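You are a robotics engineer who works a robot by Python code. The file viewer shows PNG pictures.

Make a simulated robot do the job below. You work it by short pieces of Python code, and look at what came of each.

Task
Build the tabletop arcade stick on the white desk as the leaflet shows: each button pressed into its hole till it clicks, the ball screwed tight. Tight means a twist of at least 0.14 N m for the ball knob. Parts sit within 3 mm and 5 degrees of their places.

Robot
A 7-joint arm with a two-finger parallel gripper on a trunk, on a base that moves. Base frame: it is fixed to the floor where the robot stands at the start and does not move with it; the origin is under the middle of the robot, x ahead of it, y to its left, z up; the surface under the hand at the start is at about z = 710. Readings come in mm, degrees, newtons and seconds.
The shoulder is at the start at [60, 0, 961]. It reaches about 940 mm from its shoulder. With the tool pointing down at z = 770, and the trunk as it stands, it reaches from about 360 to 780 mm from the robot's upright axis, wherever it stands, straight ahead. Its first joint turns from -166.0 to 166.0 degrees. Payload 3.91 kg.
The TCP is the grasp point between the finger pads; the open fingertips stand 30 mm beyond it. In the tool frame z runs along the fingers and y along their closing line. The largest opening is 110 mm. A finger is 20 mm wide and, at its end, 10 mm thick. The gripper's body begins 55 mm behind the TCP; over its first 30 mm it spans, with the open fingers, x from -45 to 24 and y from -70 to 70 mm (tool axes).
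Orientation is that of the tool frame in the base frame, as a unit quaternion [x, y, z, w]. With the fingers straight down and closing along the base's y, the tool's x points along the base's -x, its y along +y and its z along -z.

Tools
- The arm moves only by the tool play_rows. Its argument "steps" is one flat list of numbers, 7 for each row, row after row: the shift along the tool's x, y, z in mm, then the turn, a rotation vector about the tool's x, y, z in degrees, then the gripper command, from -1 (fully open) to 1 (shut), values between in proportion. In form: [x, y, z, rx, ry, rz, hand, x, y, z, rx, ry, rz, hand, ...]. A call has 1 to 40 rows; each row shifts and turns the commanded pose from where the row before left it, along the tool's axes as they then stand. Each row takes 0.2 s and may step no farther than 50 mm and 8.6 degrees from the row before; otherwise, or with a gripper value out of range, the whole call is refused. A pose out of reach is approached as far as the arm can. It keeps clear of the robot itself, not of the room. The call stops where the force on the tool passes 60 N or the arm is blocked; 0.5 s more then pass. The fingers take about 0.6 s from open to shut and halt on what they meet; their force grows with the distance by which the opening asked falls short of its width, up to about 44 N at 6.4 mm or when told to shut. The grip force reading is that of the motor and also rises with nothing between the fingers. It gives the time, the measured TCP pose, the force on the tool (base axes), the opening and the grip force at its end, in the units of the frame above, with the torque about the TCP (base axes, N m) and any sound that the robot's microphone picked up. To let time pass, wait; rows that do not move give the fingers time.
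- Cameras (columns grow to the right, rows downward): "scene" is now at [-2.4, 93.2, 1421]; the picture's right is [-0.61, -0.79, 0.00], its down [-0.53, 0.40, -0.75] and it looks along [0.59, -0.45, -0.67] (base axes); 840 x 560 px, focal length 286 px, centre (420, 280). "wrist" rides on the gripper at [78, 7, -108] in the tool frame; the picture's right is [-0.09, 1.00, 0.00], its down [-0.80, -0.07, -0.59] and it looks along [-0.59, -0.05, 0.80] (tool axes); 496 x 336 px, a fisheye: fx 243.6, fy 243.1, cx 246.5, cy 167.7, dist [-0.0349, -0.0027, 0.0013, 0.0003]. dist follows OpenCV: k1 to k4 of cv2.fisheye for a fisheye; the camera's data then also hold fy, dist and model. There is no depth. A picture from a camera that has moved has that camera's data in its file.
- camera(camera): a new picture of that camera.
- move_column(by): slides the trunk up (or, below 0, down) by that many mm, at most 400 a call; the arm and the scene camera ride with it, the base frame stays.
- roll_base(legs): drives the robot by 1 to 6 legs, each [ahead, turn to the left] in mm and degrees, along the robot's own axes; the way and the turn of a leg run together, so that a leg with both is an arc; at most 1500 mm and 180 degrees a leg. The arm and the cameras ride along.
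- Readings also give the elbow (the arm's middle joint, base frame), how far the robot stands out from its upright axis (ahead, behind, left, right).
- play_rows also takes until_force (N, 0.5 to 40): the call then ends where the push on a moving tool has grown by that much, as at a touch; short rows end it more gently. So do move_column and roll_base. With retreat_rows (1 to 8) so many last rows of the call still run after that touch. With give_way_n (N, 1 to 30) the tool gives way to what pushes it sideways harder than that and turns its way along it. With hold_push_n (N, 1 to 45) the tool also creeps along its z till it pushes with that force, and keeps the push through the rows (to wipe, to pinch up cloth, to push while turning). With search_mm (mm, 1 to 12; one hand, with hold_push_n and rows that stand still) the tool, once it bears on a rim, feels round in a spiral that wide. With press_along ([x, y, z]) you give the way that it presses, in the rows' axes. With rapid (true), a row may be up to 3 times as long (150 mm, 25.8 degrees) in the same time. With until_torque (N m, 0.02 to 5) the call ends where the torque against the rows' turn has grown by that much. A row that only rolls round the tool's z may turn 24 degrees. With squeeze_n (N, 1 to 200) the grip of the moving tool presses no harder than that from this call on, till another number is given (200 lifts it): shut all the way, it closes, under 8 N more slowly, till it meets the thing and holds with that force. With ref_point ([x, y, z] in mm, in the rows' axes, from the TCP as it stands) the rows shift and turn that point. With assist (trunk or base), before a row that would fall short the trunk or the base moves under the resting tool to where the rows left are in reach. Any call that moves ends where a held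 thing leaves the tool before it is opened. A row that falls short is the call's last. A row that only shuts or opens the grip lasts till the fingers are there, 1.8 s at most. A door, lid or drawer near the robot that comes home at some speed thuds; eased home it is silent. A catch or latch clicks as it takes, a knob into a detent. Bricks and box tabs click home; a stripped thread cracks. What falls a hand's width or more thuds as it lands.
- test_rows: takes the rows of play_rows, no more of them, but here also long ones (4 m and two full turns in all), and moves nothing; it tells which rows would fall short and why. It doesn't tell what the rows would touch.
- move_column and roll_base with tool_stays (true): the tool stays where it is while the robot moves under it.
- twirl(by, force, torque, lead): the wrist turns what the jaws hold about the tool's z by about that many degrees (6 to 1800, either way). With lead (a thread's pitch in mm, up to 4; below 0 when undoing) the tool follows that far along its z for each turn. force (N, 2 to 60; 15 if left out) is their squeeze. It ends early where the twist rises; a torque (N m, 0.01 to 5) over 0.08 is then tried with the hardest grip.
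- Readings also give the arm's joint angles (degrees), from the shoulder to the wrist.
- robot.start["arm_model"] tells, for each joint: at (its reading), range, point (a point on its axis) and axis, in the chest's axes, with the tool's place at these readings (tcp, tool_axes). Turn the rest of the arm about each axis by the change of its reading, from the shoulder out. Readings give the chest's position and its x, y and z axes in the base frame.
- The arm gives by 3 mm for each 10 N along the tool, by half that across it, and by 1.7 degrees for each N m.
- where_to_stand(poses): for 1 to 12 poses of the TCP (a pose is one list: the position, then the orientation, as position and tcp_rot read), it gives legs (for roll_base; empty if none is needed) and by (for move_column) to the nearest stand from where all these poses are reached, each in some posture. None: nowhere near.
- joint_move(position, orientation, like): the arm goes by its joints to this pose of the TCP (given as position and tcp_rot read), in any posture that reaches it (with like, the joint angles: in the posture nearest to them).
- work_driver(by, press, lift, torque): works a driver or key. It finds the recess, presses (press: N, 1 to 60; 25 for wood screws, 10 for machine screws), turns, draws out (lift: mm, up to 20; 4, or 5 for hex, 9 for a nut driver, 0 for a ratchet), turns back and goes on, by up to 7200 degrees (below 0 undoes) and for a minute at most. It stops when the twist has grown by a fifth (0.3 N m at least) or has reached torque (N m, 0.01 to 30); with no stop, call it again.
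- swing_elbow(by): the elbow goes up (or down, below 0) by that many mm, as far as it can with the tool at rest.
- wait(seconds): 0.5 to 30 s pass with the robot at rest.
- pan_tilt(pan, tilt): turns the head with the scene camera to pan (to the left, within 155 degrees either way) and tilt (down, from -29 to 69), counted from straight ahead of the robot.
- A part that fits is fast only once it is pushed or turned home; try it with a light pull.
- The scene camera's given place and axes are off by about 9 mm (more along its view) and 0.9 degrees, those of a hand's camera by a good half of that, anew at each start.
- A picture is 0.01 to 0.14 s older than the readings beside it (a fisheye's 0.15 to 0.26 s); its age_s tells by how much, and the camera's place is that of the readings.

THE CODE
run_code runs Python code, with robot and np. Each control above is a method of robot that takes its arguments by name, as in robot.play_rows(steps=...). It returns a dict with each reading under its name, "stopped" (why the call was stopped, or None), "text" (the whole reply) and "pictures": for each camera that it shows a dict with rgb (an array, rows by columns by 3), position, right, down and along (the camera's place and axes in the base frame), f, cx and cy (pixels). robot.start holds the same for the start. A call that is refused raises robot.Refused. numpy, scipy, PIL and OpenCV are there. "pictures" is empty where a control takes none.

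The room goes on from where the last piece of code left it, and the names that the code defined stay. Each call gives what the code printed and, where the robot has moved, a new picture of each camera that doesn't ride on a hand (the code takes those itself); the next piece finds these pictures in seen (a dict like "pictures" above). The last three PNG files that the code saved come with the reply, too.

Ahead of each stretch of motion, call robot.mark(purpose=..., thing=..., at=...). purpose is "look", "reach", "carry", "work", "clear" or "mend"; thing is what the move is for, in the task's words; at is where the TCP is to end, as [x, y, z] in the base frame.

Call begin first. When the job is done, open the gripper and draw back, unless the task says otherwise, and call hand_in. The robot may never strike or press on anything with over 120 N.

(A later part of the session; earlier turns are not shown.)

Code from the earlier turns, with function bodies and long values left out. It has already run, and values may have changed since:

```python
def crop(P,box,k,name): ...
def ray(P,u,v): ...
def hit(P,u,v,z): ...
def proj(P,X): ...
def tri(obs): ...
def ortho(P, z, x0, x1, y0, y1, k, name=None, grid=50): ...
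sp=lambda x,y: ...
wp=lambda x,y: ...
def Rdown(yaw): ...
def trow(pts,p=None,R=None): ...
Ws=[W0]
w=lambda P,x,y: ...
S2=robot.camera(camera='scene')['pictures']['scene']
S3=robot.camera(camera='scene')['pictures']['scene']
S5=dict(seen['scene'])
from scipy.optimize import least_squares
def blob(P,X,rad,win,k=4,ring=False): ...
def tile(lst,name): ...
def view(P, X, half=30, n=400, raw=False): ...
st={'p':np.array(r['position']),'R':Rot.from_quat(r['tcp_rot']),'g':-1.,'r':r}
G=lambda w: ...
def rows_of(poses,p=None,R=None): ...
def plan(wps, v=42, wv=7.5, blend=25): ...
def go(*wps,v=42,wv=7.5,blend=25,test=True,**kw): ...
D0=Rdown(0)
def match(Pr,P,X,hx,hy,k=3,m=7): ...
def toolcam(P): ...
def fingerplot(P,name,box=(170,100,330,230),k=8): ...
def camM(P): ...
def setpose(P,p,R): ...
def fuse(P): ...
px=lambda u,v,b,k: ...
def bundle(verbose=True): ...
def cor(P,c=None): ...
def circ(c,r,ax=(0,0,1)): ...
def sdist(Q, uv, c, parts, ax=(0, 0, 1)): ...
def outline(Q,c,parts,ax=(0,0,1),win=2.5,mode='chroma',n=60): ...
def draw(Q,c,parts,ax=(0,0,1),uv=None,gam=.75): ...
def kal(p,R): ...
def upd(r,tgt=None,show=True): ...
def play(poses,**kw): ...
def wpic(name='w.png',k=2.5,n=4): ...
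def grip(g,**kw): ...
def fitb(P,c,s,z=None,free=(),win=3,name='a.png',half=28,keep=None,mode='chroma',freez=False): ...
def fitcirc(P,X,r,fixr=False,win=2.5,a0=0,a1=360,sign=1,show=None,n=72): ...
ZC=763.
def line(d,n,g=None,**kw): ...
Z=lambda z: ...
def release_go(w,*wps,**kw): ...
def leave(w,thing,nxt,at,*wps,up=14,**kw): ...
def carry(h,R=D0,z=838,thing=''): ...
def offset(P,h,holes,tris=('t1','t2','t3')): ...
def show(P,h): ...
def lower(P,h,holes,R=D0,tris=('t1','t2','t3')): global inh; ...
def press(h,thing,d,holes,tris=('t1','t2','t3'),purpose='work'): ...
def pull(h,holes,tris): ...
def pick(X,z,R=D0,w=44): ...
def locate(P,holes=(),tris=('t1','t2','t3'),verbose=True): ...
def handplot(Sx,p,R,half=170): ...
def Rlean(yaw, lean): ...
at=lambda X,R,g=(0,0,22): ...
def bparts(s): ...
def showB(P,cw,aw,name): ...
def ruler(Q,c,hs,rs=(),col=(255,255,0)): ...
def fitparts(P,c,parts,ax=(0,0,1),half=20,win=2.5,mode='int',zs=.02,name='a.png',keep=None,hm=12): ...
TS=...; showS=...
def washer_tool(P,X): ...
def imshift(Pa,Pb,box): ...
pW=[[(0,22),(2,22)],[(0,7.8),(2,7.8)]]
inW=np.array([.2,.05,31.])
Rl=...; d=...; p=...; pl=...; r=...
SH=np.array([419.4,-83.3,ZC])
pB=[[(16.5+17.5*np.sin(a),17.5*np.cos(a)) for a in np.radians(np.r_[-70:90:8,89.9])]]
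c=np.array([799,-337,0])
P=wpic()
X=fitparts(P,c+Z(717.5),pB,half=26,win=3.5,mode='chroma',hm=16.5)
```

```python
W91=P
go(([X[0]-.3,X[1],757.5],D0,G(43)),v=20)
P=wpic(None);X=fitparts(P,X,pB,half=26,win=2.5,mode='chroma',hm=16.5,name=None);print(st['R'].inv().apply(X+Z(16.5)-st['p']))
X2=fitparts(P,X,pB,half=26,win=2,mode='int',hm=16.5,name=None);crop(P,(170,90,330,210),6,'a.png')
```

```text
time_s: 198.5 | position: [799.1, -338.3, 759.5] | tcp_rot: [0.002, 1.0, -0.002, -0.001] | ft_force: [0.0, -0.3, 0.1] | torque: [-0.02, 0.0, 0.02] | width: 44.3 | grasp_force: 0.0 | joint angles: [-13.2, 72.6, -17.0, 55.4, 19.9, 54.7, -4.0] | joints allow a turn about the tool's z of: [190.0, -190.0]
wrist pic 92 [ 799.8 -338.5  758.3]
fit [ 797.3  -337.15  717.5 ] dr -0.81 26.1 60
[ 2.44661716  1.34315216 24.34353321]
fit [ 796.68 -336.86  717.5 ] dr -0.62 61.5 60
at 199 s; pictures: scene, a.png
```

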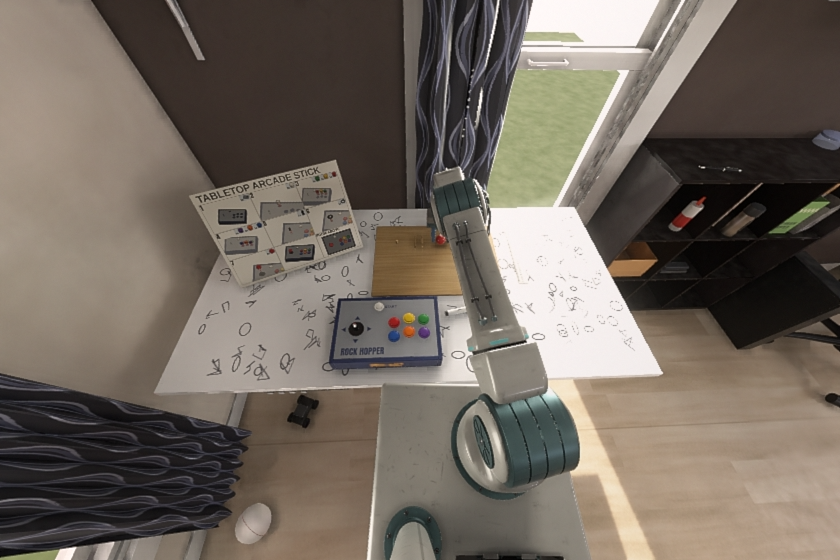

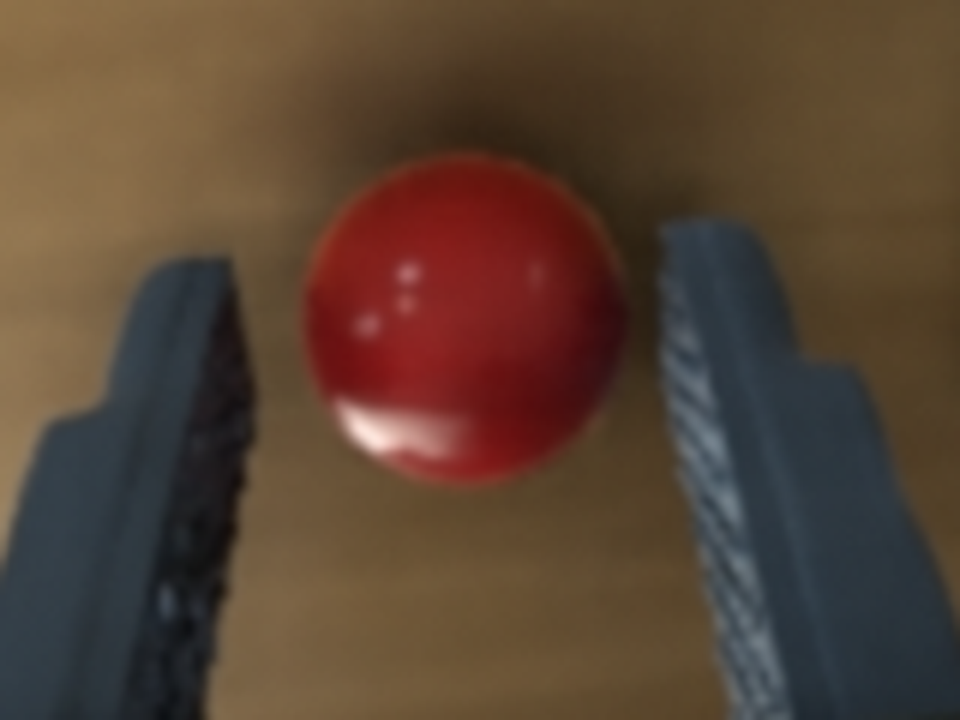

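```python
p=st['p']+[-1.7,1.1,-1.2]
play([(p,D0,G(41))]*2)
P=wpic(None);X=fitparts(P,X,pB,half=26,win=2.5,mode='chroma',hm=16.5,name=None);e=st['R'].inv().apply(X+Z(16.5)-st['p']);print(e)
if abs(e[1])<1.0 and abs(e[0])<1.5:
    grip(1.,squeeze_n=7);P=wpic(None);grip(1.,squeeze_n=30)
    P=wpic(None);X=fitparts(P,np.r_[st['p'][:2],717.5],pB,half=26,win=2.5,mode='chroma',hm=16.5,name=None);inB=st['R'].inv().apply(X-st['p']);print(inB)
crop(P,(170,90,330,210),6,'a.png')
```

```text
time_s: 199.1 | position: [797.3, -336.6, 757.2] | tcp_rot: [0.001, 1.0, 0.002, 0.003] | ft_force: [0.1, 0.2, 0.0] | torque: [-0.03, -0.01, -0.01] | width: 41.2 | grasp_force: 0.1 | joint angles: [-13.2, 72.1, -16.6, 56.6, 20.2, 53.4, -4.5] | joints allow a turn about the tool's z of: [190.0, -190.0]
wrist pic 93 [ 798.  -336.9  757.1]
fit [ 798.14 -336.26  717.5 ] dr -0.46 33.8 60
[-0.1249702   0.59917496 23.06423042]
time_s: 200.0 | position: [796.9, -336.3, 757.3] | tcp_rot: [-0.003, 1.0, 0.002, 0.002] | ft_force: [-0.5, 0.2, 0.0] | mean force: [-0.11, 0.14, 0.0] | torque: [-0.01, 0.01, 0.01] | width: 33.9 | grasp_force: 9.2 | joint angles: [-13.1, 72.1, -16.5, 56.7, 20.1, 53.3, -4.9] | joints allow a turn about the tool's z of: [190.0, -190.0]
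wrist pic 94 [ 797.8 -336.5  757. ]
time_s: 200.4 | position: [797.3, -337.1, 757.5] | tcp_rot: [-0.003, 1.0, 0.002, 0.002] | ft_force: [-1.0, -0.1, 0.5] | mean force: [0.17, 0.39, -0.02] | torque: [-0.03, -0.03, 0.01] | width: 33.0 | grasp_force: 28.4 | joint angles: [-13.2, 72.0, -16.5, 56.7, 20.1, 53.4, -4.9] | joints allow a turn about the tool's z of: [190.0, -190.0]
wrist pic 95 [ 797.7 -336.6  757. ]
fit [ 798.86 -336.51  717.5 ] dr -0.31 60.0 60
[-9.92437297e-01  3.17527408e-03  3.95508921e+01]
at 200 s; pictures: scene, a.png
```

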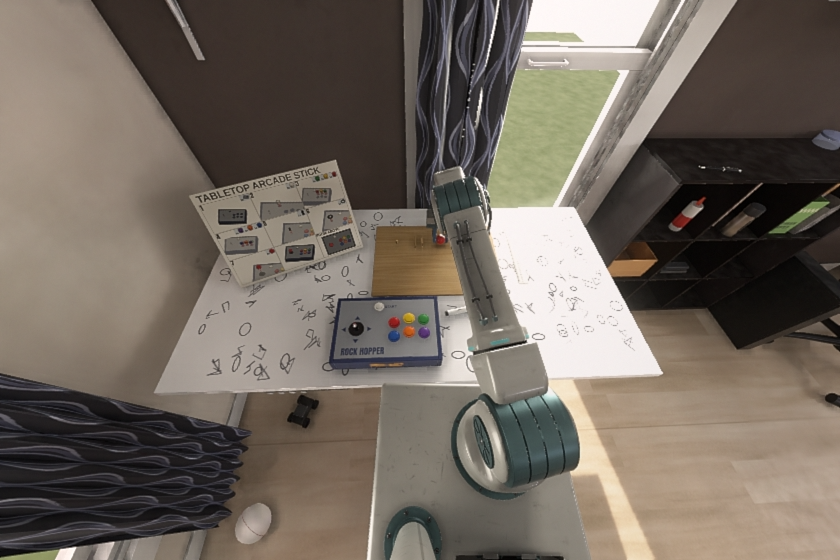

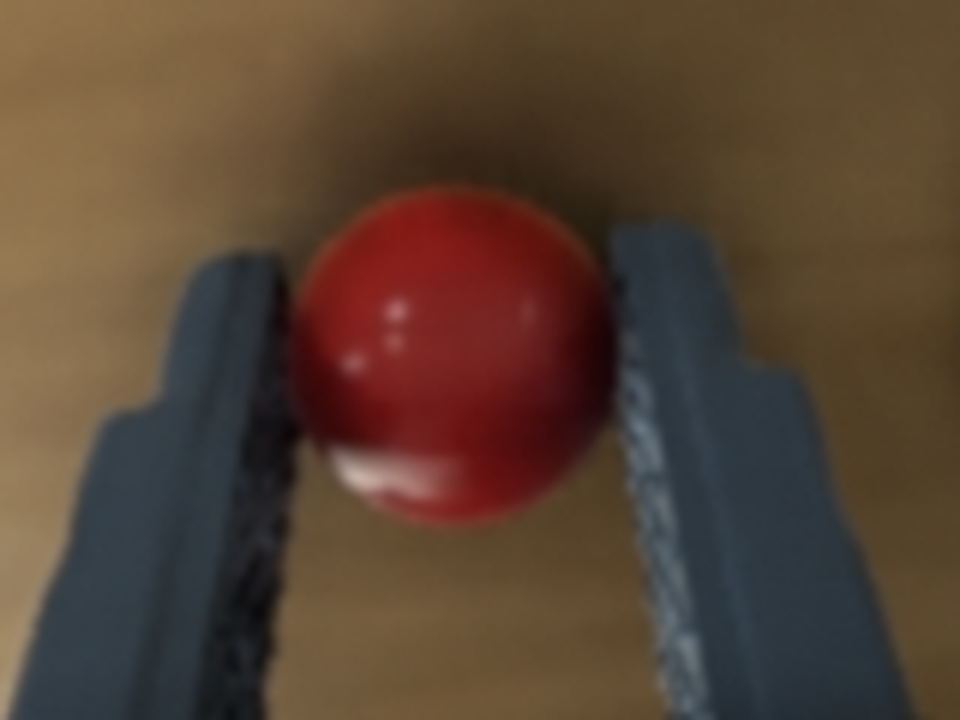

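```python
W95=P
robot.mark(purpose='carry',thing='ball knob',at=[419.5,-84.3,834.])
p=st['p'].copy();t=np.r_[SH[:2]+[0,-1.2],852]
go((p+Z(18),None,1),([705,-274,834],D0,1),(t+[22,-15,12],D0,1),(t,D0,1),blend=16)
P=wpic();pl,Rl=locate(P,'',TS)
Xc=fitparts(P,pl+Rl.apply([-.5,0,38.7]),pB,half=26,win=2.5,mode='chroma',hm=16.5,name=None,keep=lambda uv:np.abs(uv[:,1]-300)>70);inB=Rl.inv().apply(Xc-pl);print(inB,SH-Xc)
pBs=[[(0,6),(16.5,17.5)]];showS(P,Xc,pBs,half=40,h=40)
```

```text
time_s: 203.9 | position: [421.3, -84.3, 851.0] | tcp_rot: [0.001, 1.0, -0.001, 0.001] | ft_force: [0.4, 0.2, -0.3] | torque: [0.0, 0.02, -0.03] | width: 33.0 | grasp_force: 28.6 | joint angles: [-63.6, 35.1, -19.3, 120.1, 23.3, 28.2, 26.8] | joints allow a turn about the tool's z of: [180.0, -280.0]
wrist pic 96 [421.  -84.2 851.4]
located on ['t5', 't2', 't3', 'txt', 'rock'] cost 2.9 tcp [419.92 -82.89 850.51] minus est [-1.09  1.36 -0.93] rot [ 0.06  0.11 -0.35]
fit [420.32 -82.82 811.81] dr -0.33 33.0 47
[-0.41448523  0.15517507 38.69979105] [ -0.91708829  -0.47595401 -48.80563229]
at 204 s; pictures: scene, w.png, a.png
```

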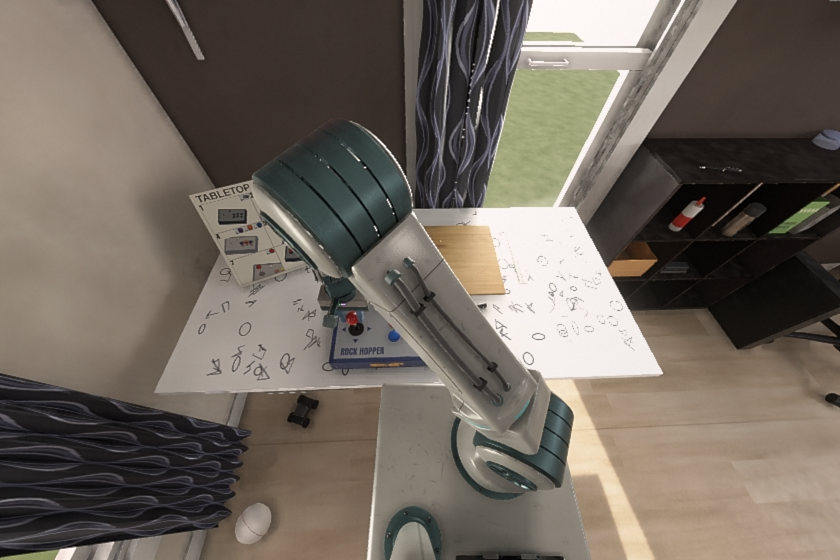

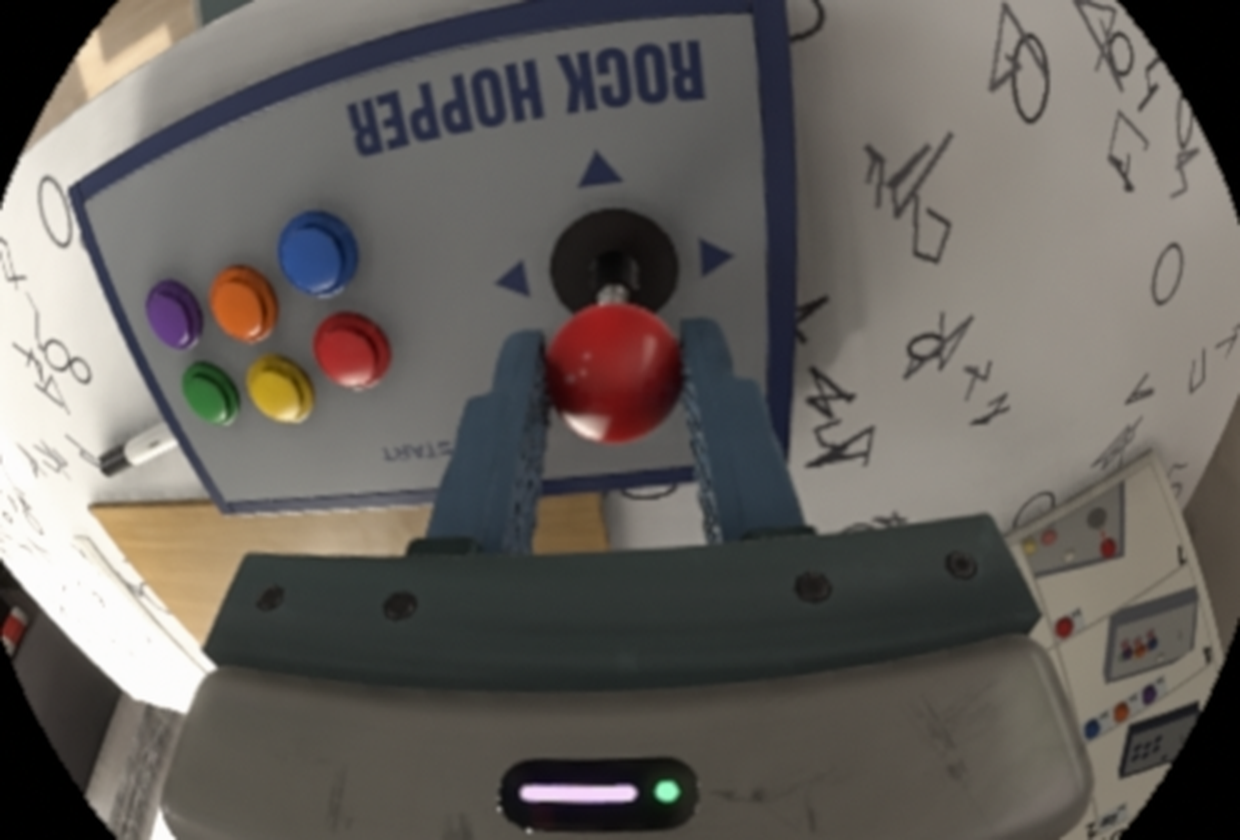

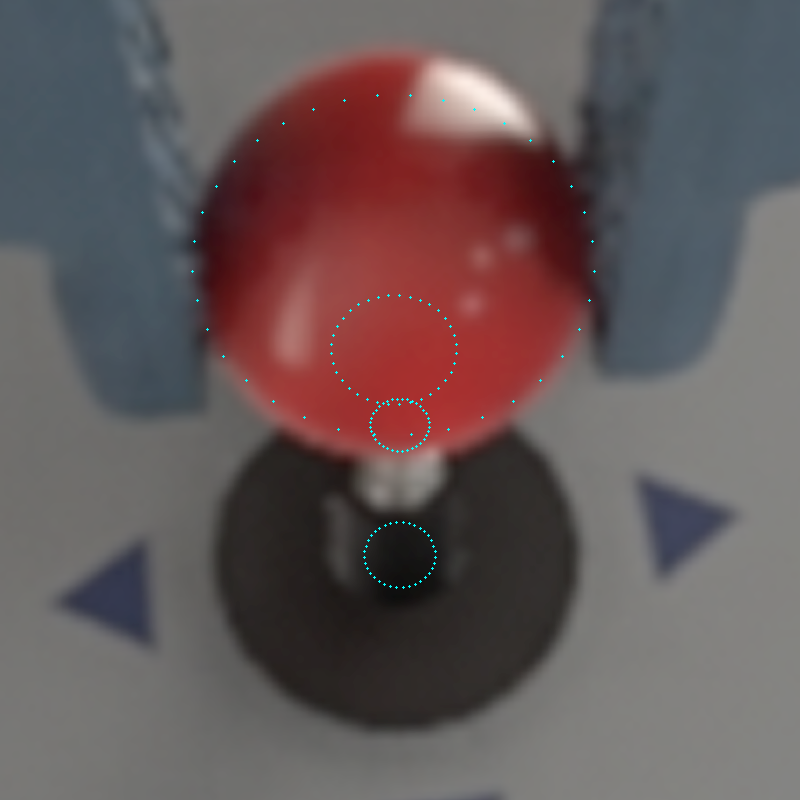

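```python
W96=P
d=SH+Z(37.5)-(pl+Rl.apply(inB))
go((st['p']+d*[.8,.8,1],st['R'],1),v=10)
P=wpic(None);pl,Rl=locate(P,'',TS);d=SH-(pl+Rl.apply(inB));print(d)
p=st['p']+[d[0]*.9,d[1]*.9,0]
r=play([(p+Z(z),st['R'],1) for z in np.arange(-1,-15,-1.3)],until_force=4)
P=wpic(None);pl,Rl=locate(P,'',TS);d=SH-(pl+Rl.apply(inB));print(d);showS(P,pl+Rl.apply(inB),pBs,half=40,h=40)
```

```text
time_s: 205.0 | position: [419.9, -85.5, 840.1] | tcp_rot: [0.001, 1.0, -0.001, 0.001] | ft_force: [-0.7, -0.4, 0.1] | torque: [-0.03, -0.01, 0.0] | width: 33.0 | grasp_force: 28.7 | joint angles: [-62.8, 36.4, -18.2, 120.3, 24.1, 26.7, 26.1] | joints allow a turn about the tool's z of: [180.0, -280.0]
wrist pic 97 [420.  -84.8 840.2]
located on ['t5', 't2', 't3', 'txt', 'rock'] cost 3.3 tcp [418.66 -83.23 839.01] minus est [-1.33  1.61 -1.2 ] rot [ 0.01  0.14 -0.28]
[  0.35158378  -0.16858504 -37.3129194 ]
time_s: 206.9 | position: [419.0, -85.2, 831.5] | tcp_rot: [0.001, 1.0, -0.001, 0.001] | ft_force: [0.4, -0.4, -0.5] | torque: [-0.04, 0.0, 0.0] | width: 33.0 | grasp_force: 28.8 | joint angles: [-62.2, 37.3, -17.5, 120.2, 24.5, 25.8, 25.8] | joints allow a turn about the tool's z of: [180.0, -280.0] | stopped in row 7: the force on the tool changed by as much as was asked; the commanded pose now lies on the row's line, as far along as the tool got
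wrist pic 98 [419.1 -85.2 832. ]
located on ['t5', 't3', 'txt', 'rock'] cost 3.1 tcp [418.43 -83.35 831.11] minus est [-0.65  1.84 -0.89] rot [ 0.01  0.09 -0.42]
[ 5.71279959e-01 -1.95362465e-02 -2.94106146e+01]
at 207 s; pictures: scene, a.png
```

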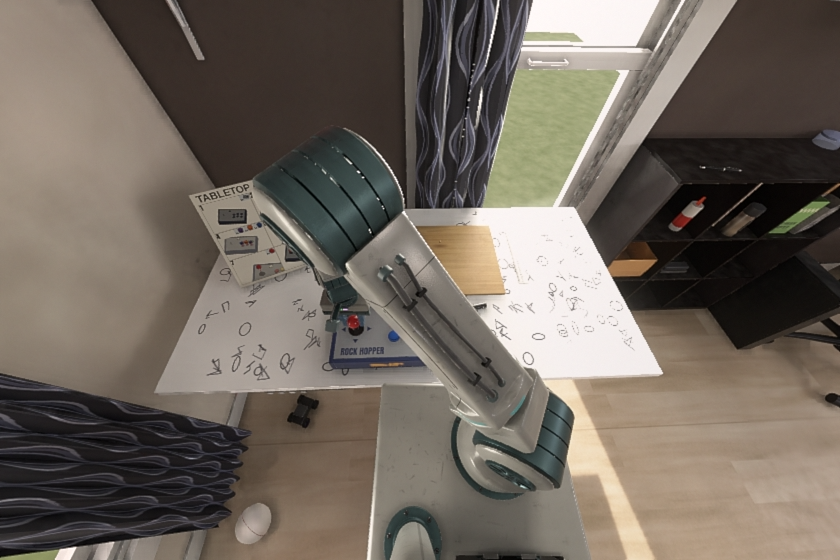

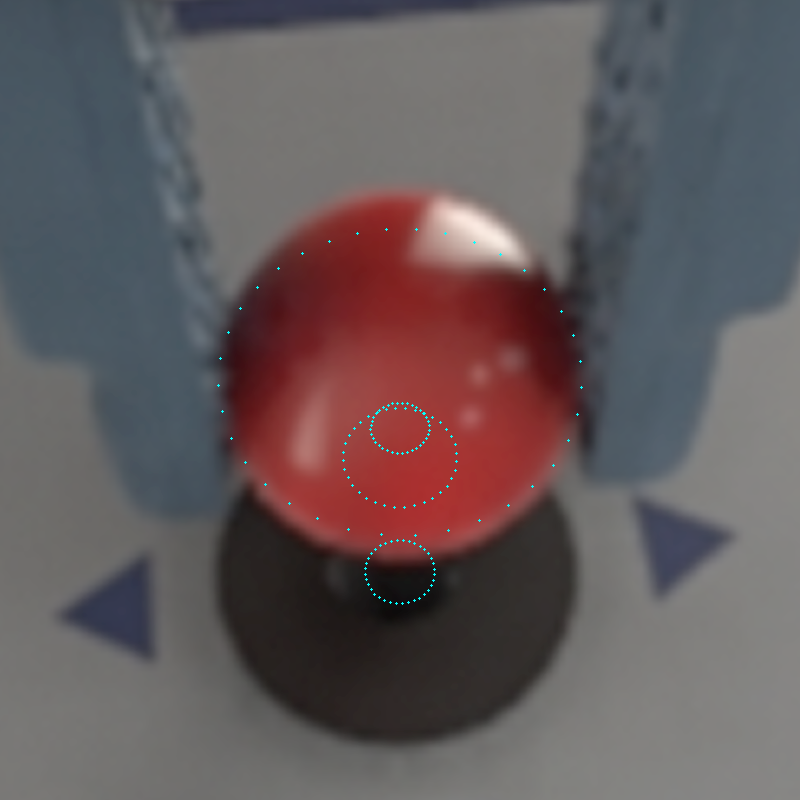

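```python
W98=P
robot.mark(purpose='work',thing='ball knob',at=[419.3,-85,826.5])
r=robot.twirl(by=540,force=15,torque=0.18,lead=1.0);upd(r);st['g']=G(r['width'])
def ballz(P):
    pl,Rl=locate(P,'',TS+('t4',))
    c=SH+Z(27)
    for it in range(3):
        Q=view(P,c+Z(16.5),26,600);uv=outline(Q,c,pB,win=2.5 if it<2 else 1.5,mode='chroma')
        o=least_squares(lambda x:np.r_[(sdist(Q,uv,x[:3],pB)-x[3]*300/26)/Q['f']*243/.3,(x[:2]-SH[:2])/.01,(x[3]+.4)/.3],np.r_[c,-.4],loss='soft_l1');c=o.x[:3]
    print('ball bottom above panel',round(c[2]-ZC,2),o.x.round(2));return c
P=wpic();ballz(W98);ballz(P);
```

```text
time_s: 231.4 | position: [421.4, -84.8, 830.7] | tcp_rot: [0.009, 1.0, -0.008, 0.0] | ft_force: [-0.4, -0.1, -0.2] | mean force: [-0.09, 0.17, 0.05] | torque: [0.02, 0.0, 0.0] | width: 51.5 | grasp_force: 0.1 | joint angles: [-55.8, 36.9, -9.5, 119.7, 12.4, 24.9, 37.5] | fingers rolled: 540.0 | strokes: 5
wrist pic 99 [420.1 -84.4 831.1]
located on ['t5', 't3', 'txt', 'rock'] cost 3.1 tcp [418.43 -83.35 831.11] minus est [-0.65  1.84 -0.89] rot [ 0.01  0.09 -0.42]
ball bottom above panel 28.73 [ 4.1940e+02 -8.3300e+01  7.9173e+02 -3.9000e-01]
located on ['t5', 't3', 'txt', 'rock'] cost 4.8 tcp [418.77 -82.69 829.17] minus est [-1.32  1.66 -1.89] rot [ 0.08  0.16 -0.51]
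ball bottom above panel 27.33 [ 4.1940e+02 -8.3300e+01  7.9033e+02 -3.1000e-01]
at 231 s; pictures: scene, w.png
```

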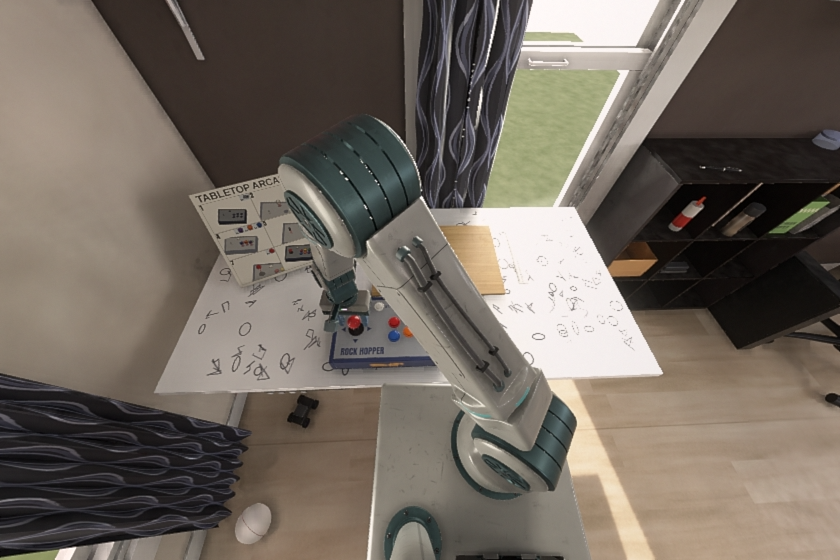

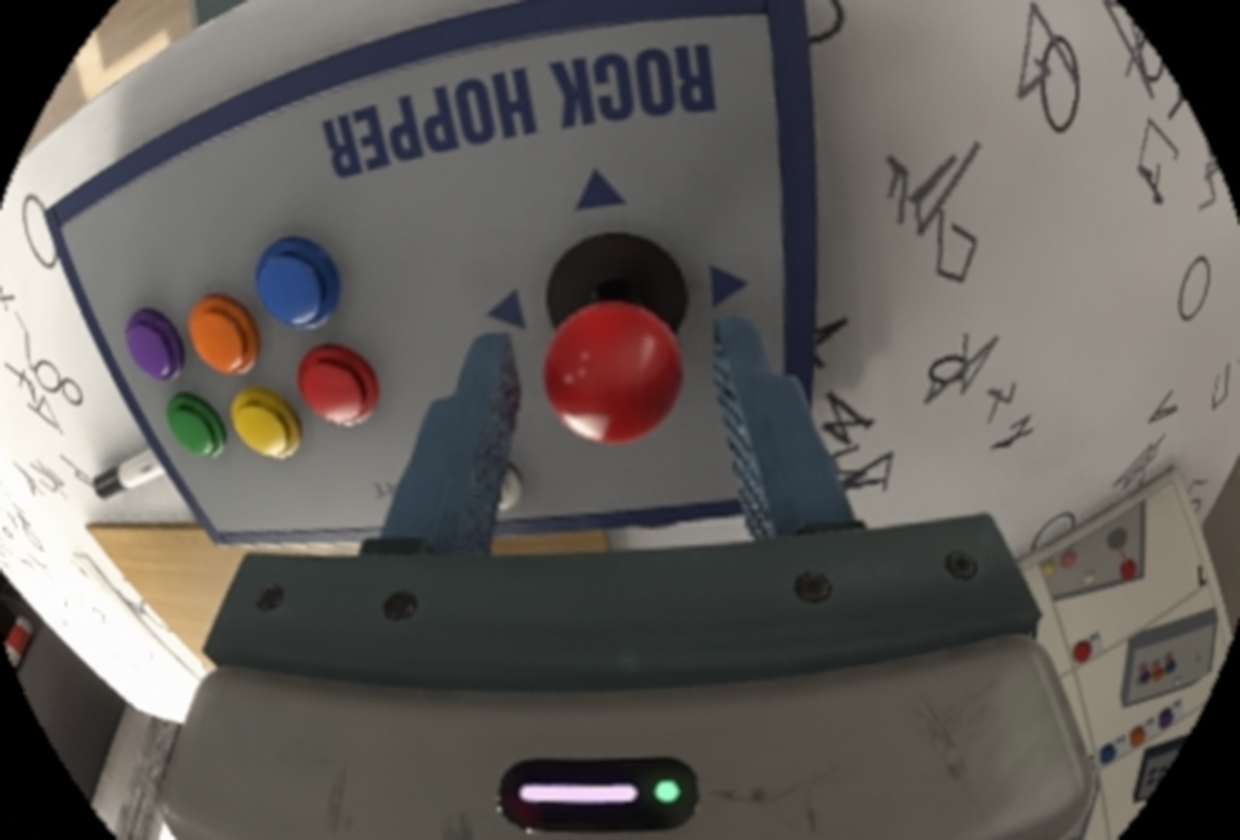

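```python
W99=P
r=robot.twirl(by=1800,force=15,torque=0.18,lead=1.0);upd(r);st['g']=G(r['width']);print(r['text'])
P=wpic();ballz(P);
```

```text
time_s: 276.1 | position: [419.0, -83.9, 828.2] | tcp_rot: [-0.022, 1.0, -0.014, 0.002] | ft_force: [0.0, -0.4, 0.0] | mean force: [0.24, 0.11, 0.24] | torque: [0.0, -0.03, -0.02] | width: 51.3 | grasp_force: 0.0 | joint angles: [-53.0, 37.0, -5.7, 119.5, 5.3, 24.7, 40.6] | fingers rolled: 883.0 | strokes: 8 | stopped: the twist at the wrist rose to the torque asked for
time_s: 276.1
position: [419.0, -83.9, 828.2]
tcp_rot: [-0.022, 1.0, -0.014, 0.002]
ft_force: [0.0, -0.4, 0.0]
mean force: [0.24, 0.11, 0.24]
torque: [0.0, -0.03, -0.02]
width: 51.3
grasp_force: 0.0
joint angles: [-53.0, 37.0, -5.7, 119.5, 5.3, 24.7, 40.6]
elbow: [285.3, -197.9, 1340.4]
trunk travel left (down, up): [-502.0, 108.0]
robot x, y, heading: [68.7, -400.3, -0.3]
stands out: [408.0, 256.0, 382.0, 258.0]
chest position: [67.8, -400.9, 1056.6]
chest axes: [[1.0, -0.0051, 0.0], [0.0051, 1.0, -0.0002], [0.0001, 0.0002, 1.0]]
head pan, tilt: [0.0, 55.0]
stops so far: 3, the hardest at 77 N
fingers rolled: 883.0
strokes: 8
stopped: the twist at the wrist rose to the torque asked for
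wrist pic 100 [419.3 -83.4 828.3]
located on ['t5', 't2', 't3', 'txt', 'rock'] cost 5.7 tcp [418.4  -82.42 827.21] minus est [-0.86  0.96 -1.12] rot [ 0.24  0.04 -0.52]
ball bottom above panel 24.93 [ 4.1940e+02 -8.3300e+01  7.8793e+02 -4.5000e-01]
at 276 s; pictures: scene, w.png
```

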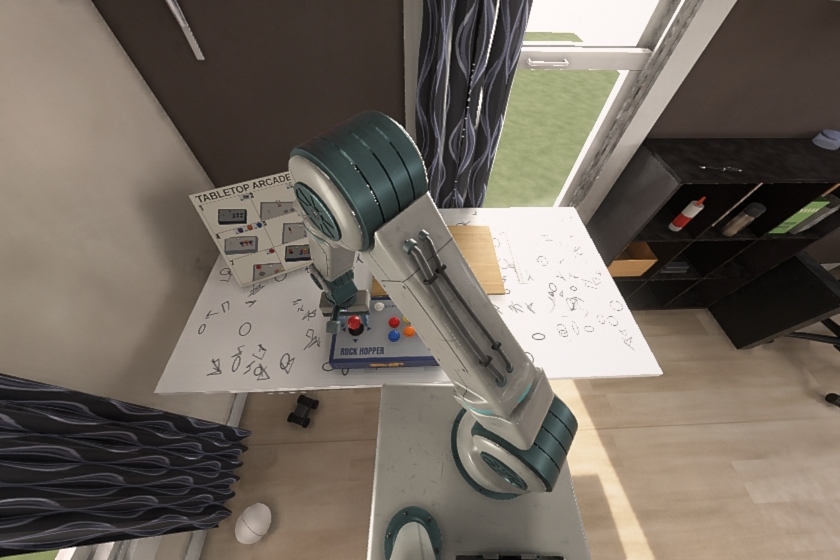

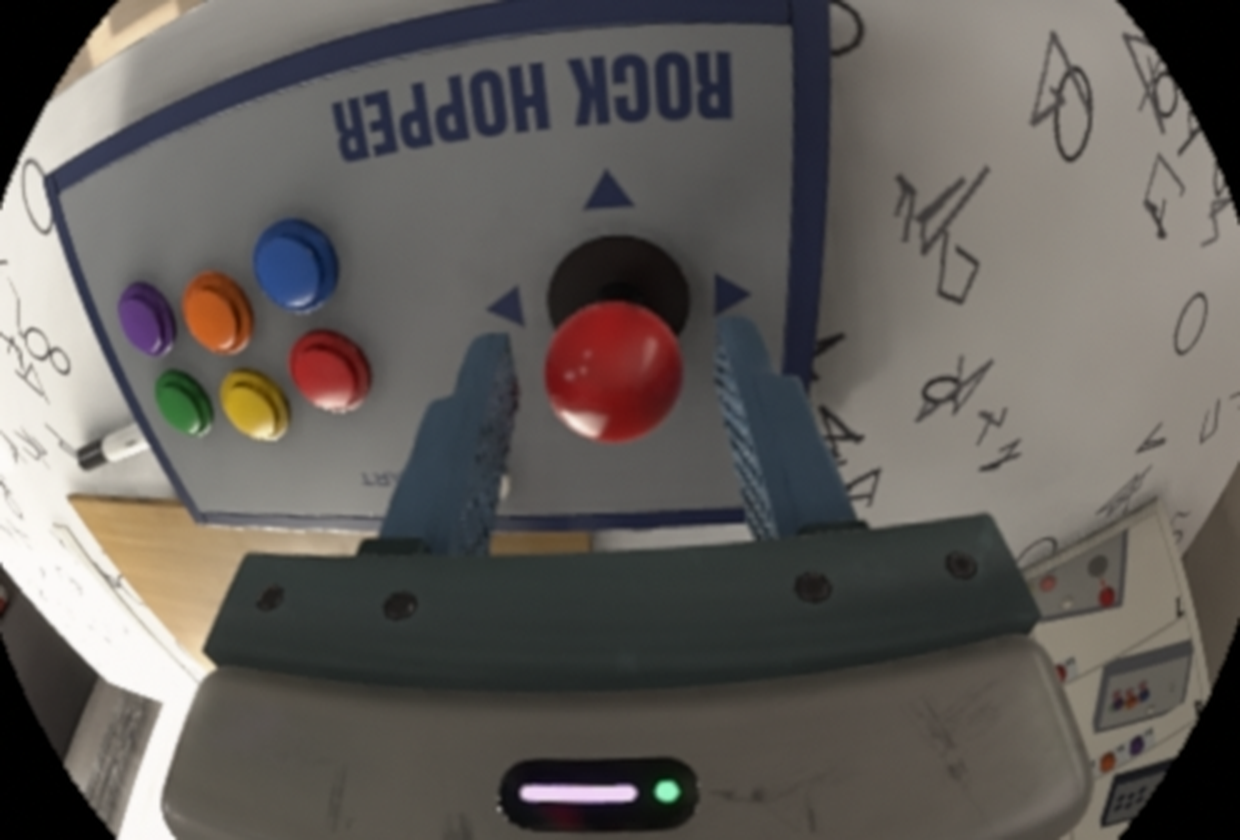

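```python
t=np.array([440,-130,935.])
robot.mark(purpose='clear',thing='ball knob',at=[float(x) for x in t])
p=st['p'].copy()
go((p+Z(36),None,G(70)),(t,D0,-1.),blend=14)
P=wpic();locate(P,'',TS)
Sf=robot.camera(camera='scene')['pictures']['scene']
ortho(cor(P),ZC+3,320,545,-335,-10,4,'a.png',0)
a=ortho(cor(S5),712,280,1000,-750,450,.62);b=ortho(cor(Sf),712,280,1000,-750,450,.62);tile([a,b],'b.png')
```

```text
time_s: 277.8 | position: [440.2, -131.1, 935.4] | tcp_rot: [-0.001, 1.0, -0.001, 0.001] | ft_force: [0.6, 0.1, 0.4] | torque: [0.01, 0.01, 0.03] | width: 110.1 | grasp_force: 0.0 | joint angles: [-47.9, 21.3, -7.8, 122.1, 4.5, 36.9, 36.7] | joints allow a turn about the tool's z of: [190.0, -270.0]
wrist pic 101 [ 439.7 -130.1  935.1]
located on ['t5', 't2', 't3', 'txt', 'rock'] cost 3.6 tcp [ 439.08 -129.06  934.43] minus est [-0.58  1.07 -0.64] rot [ 0.1   0.08 -0.43]
at 278 s; pictures: scene, w.png, a.png, b.png
```

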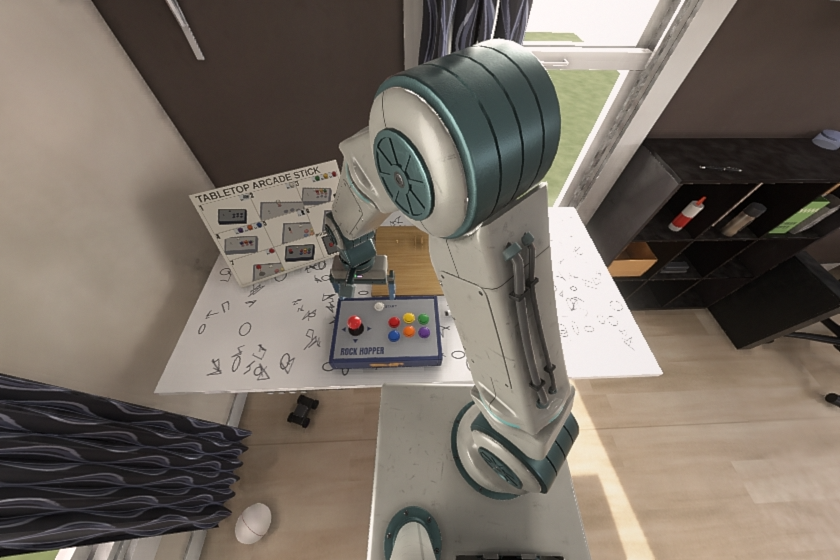

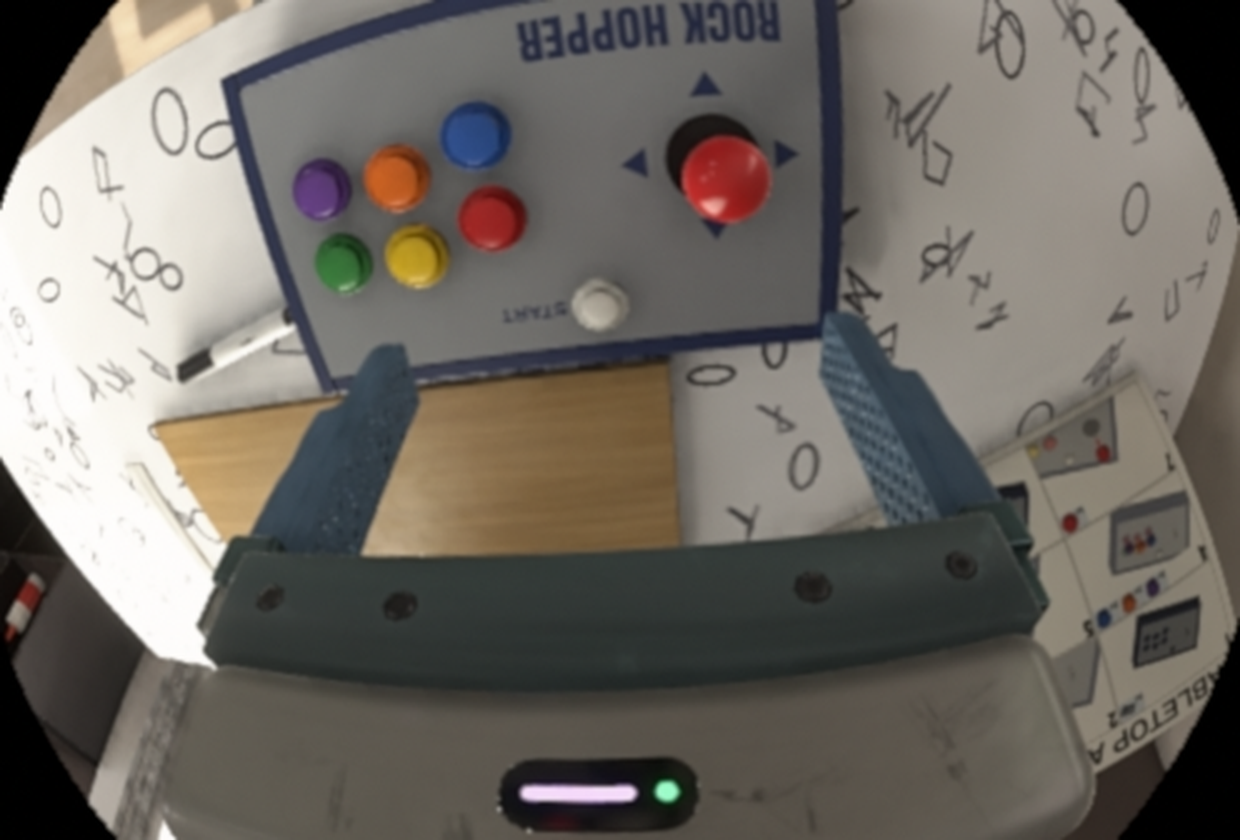

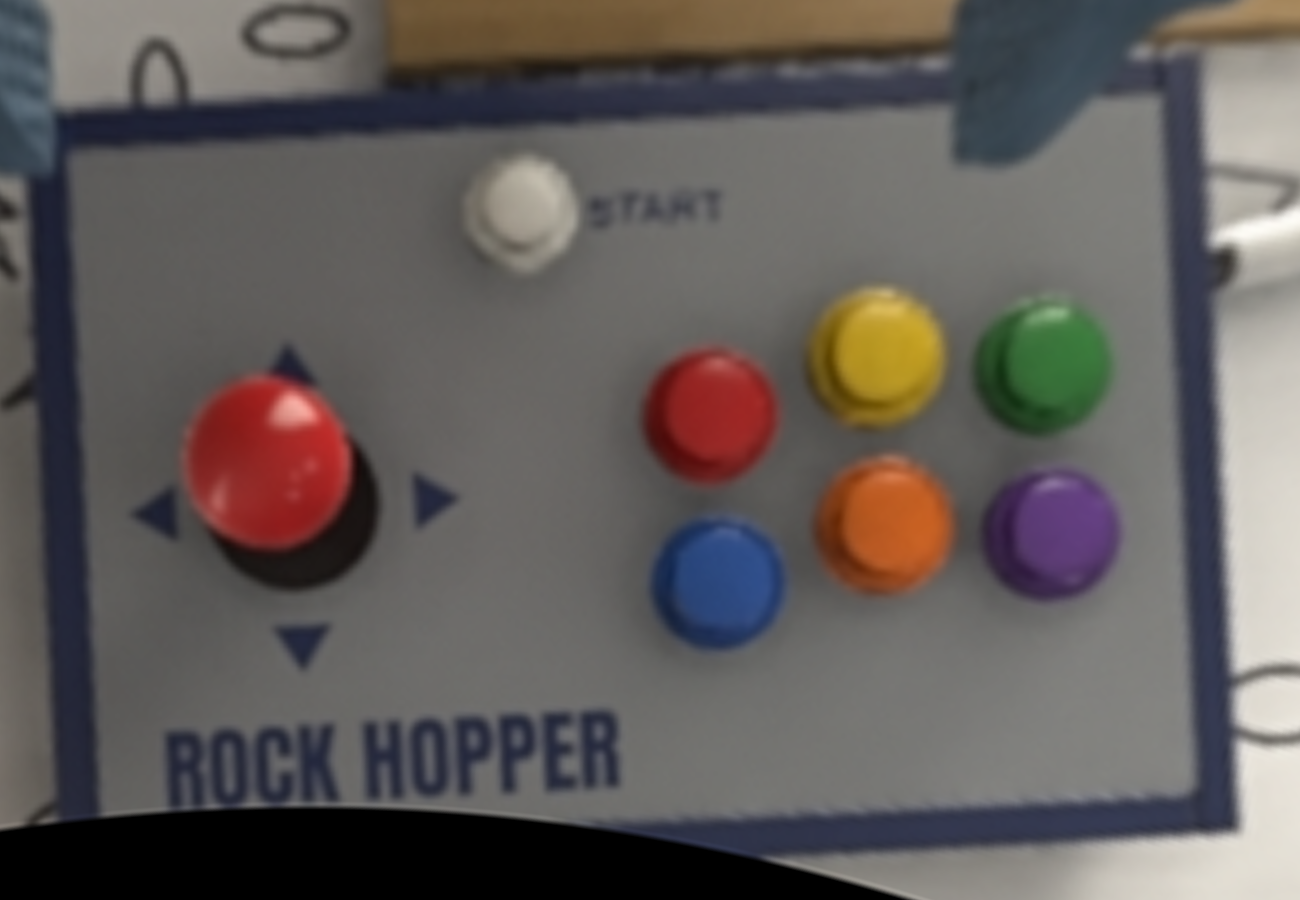

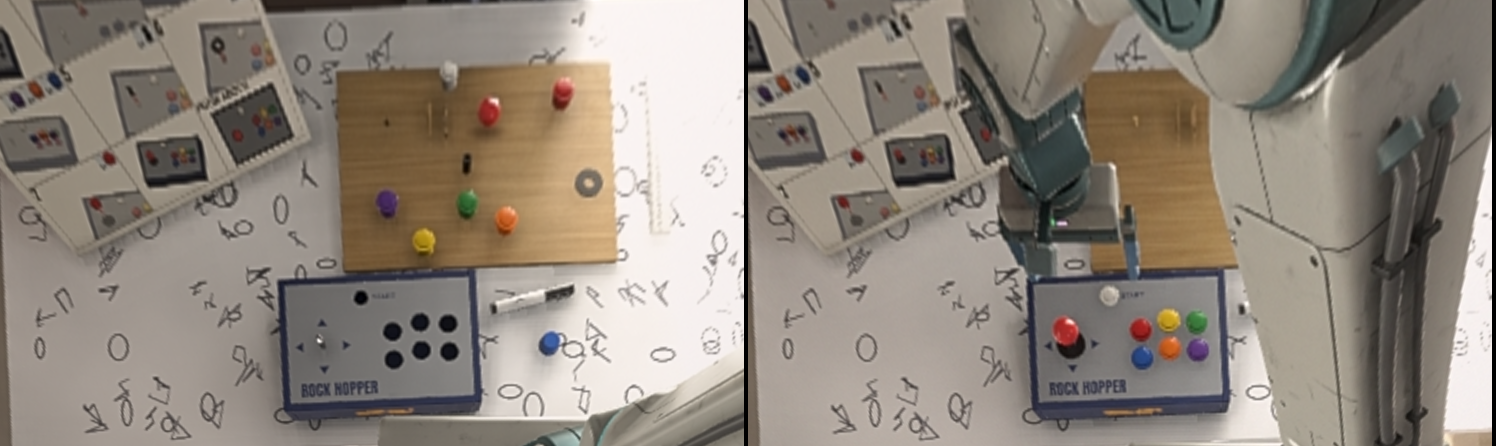

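```python
tile([ortho(cor(Q),55,-250,500,100,550,.8) for Q in (S2,S3,S5,Sf)],'a.png')
```

```text
at 278 s; pictures: a.png
```

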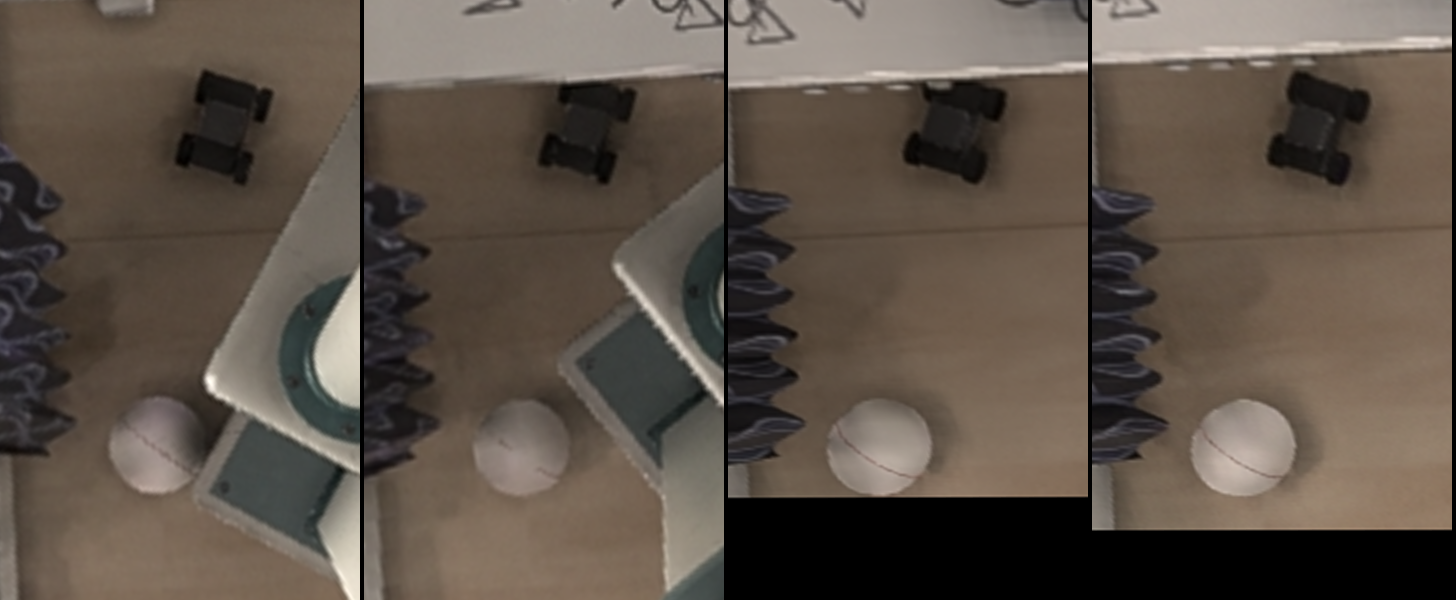

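Request:
hand_in()

```text
Handed in.
```

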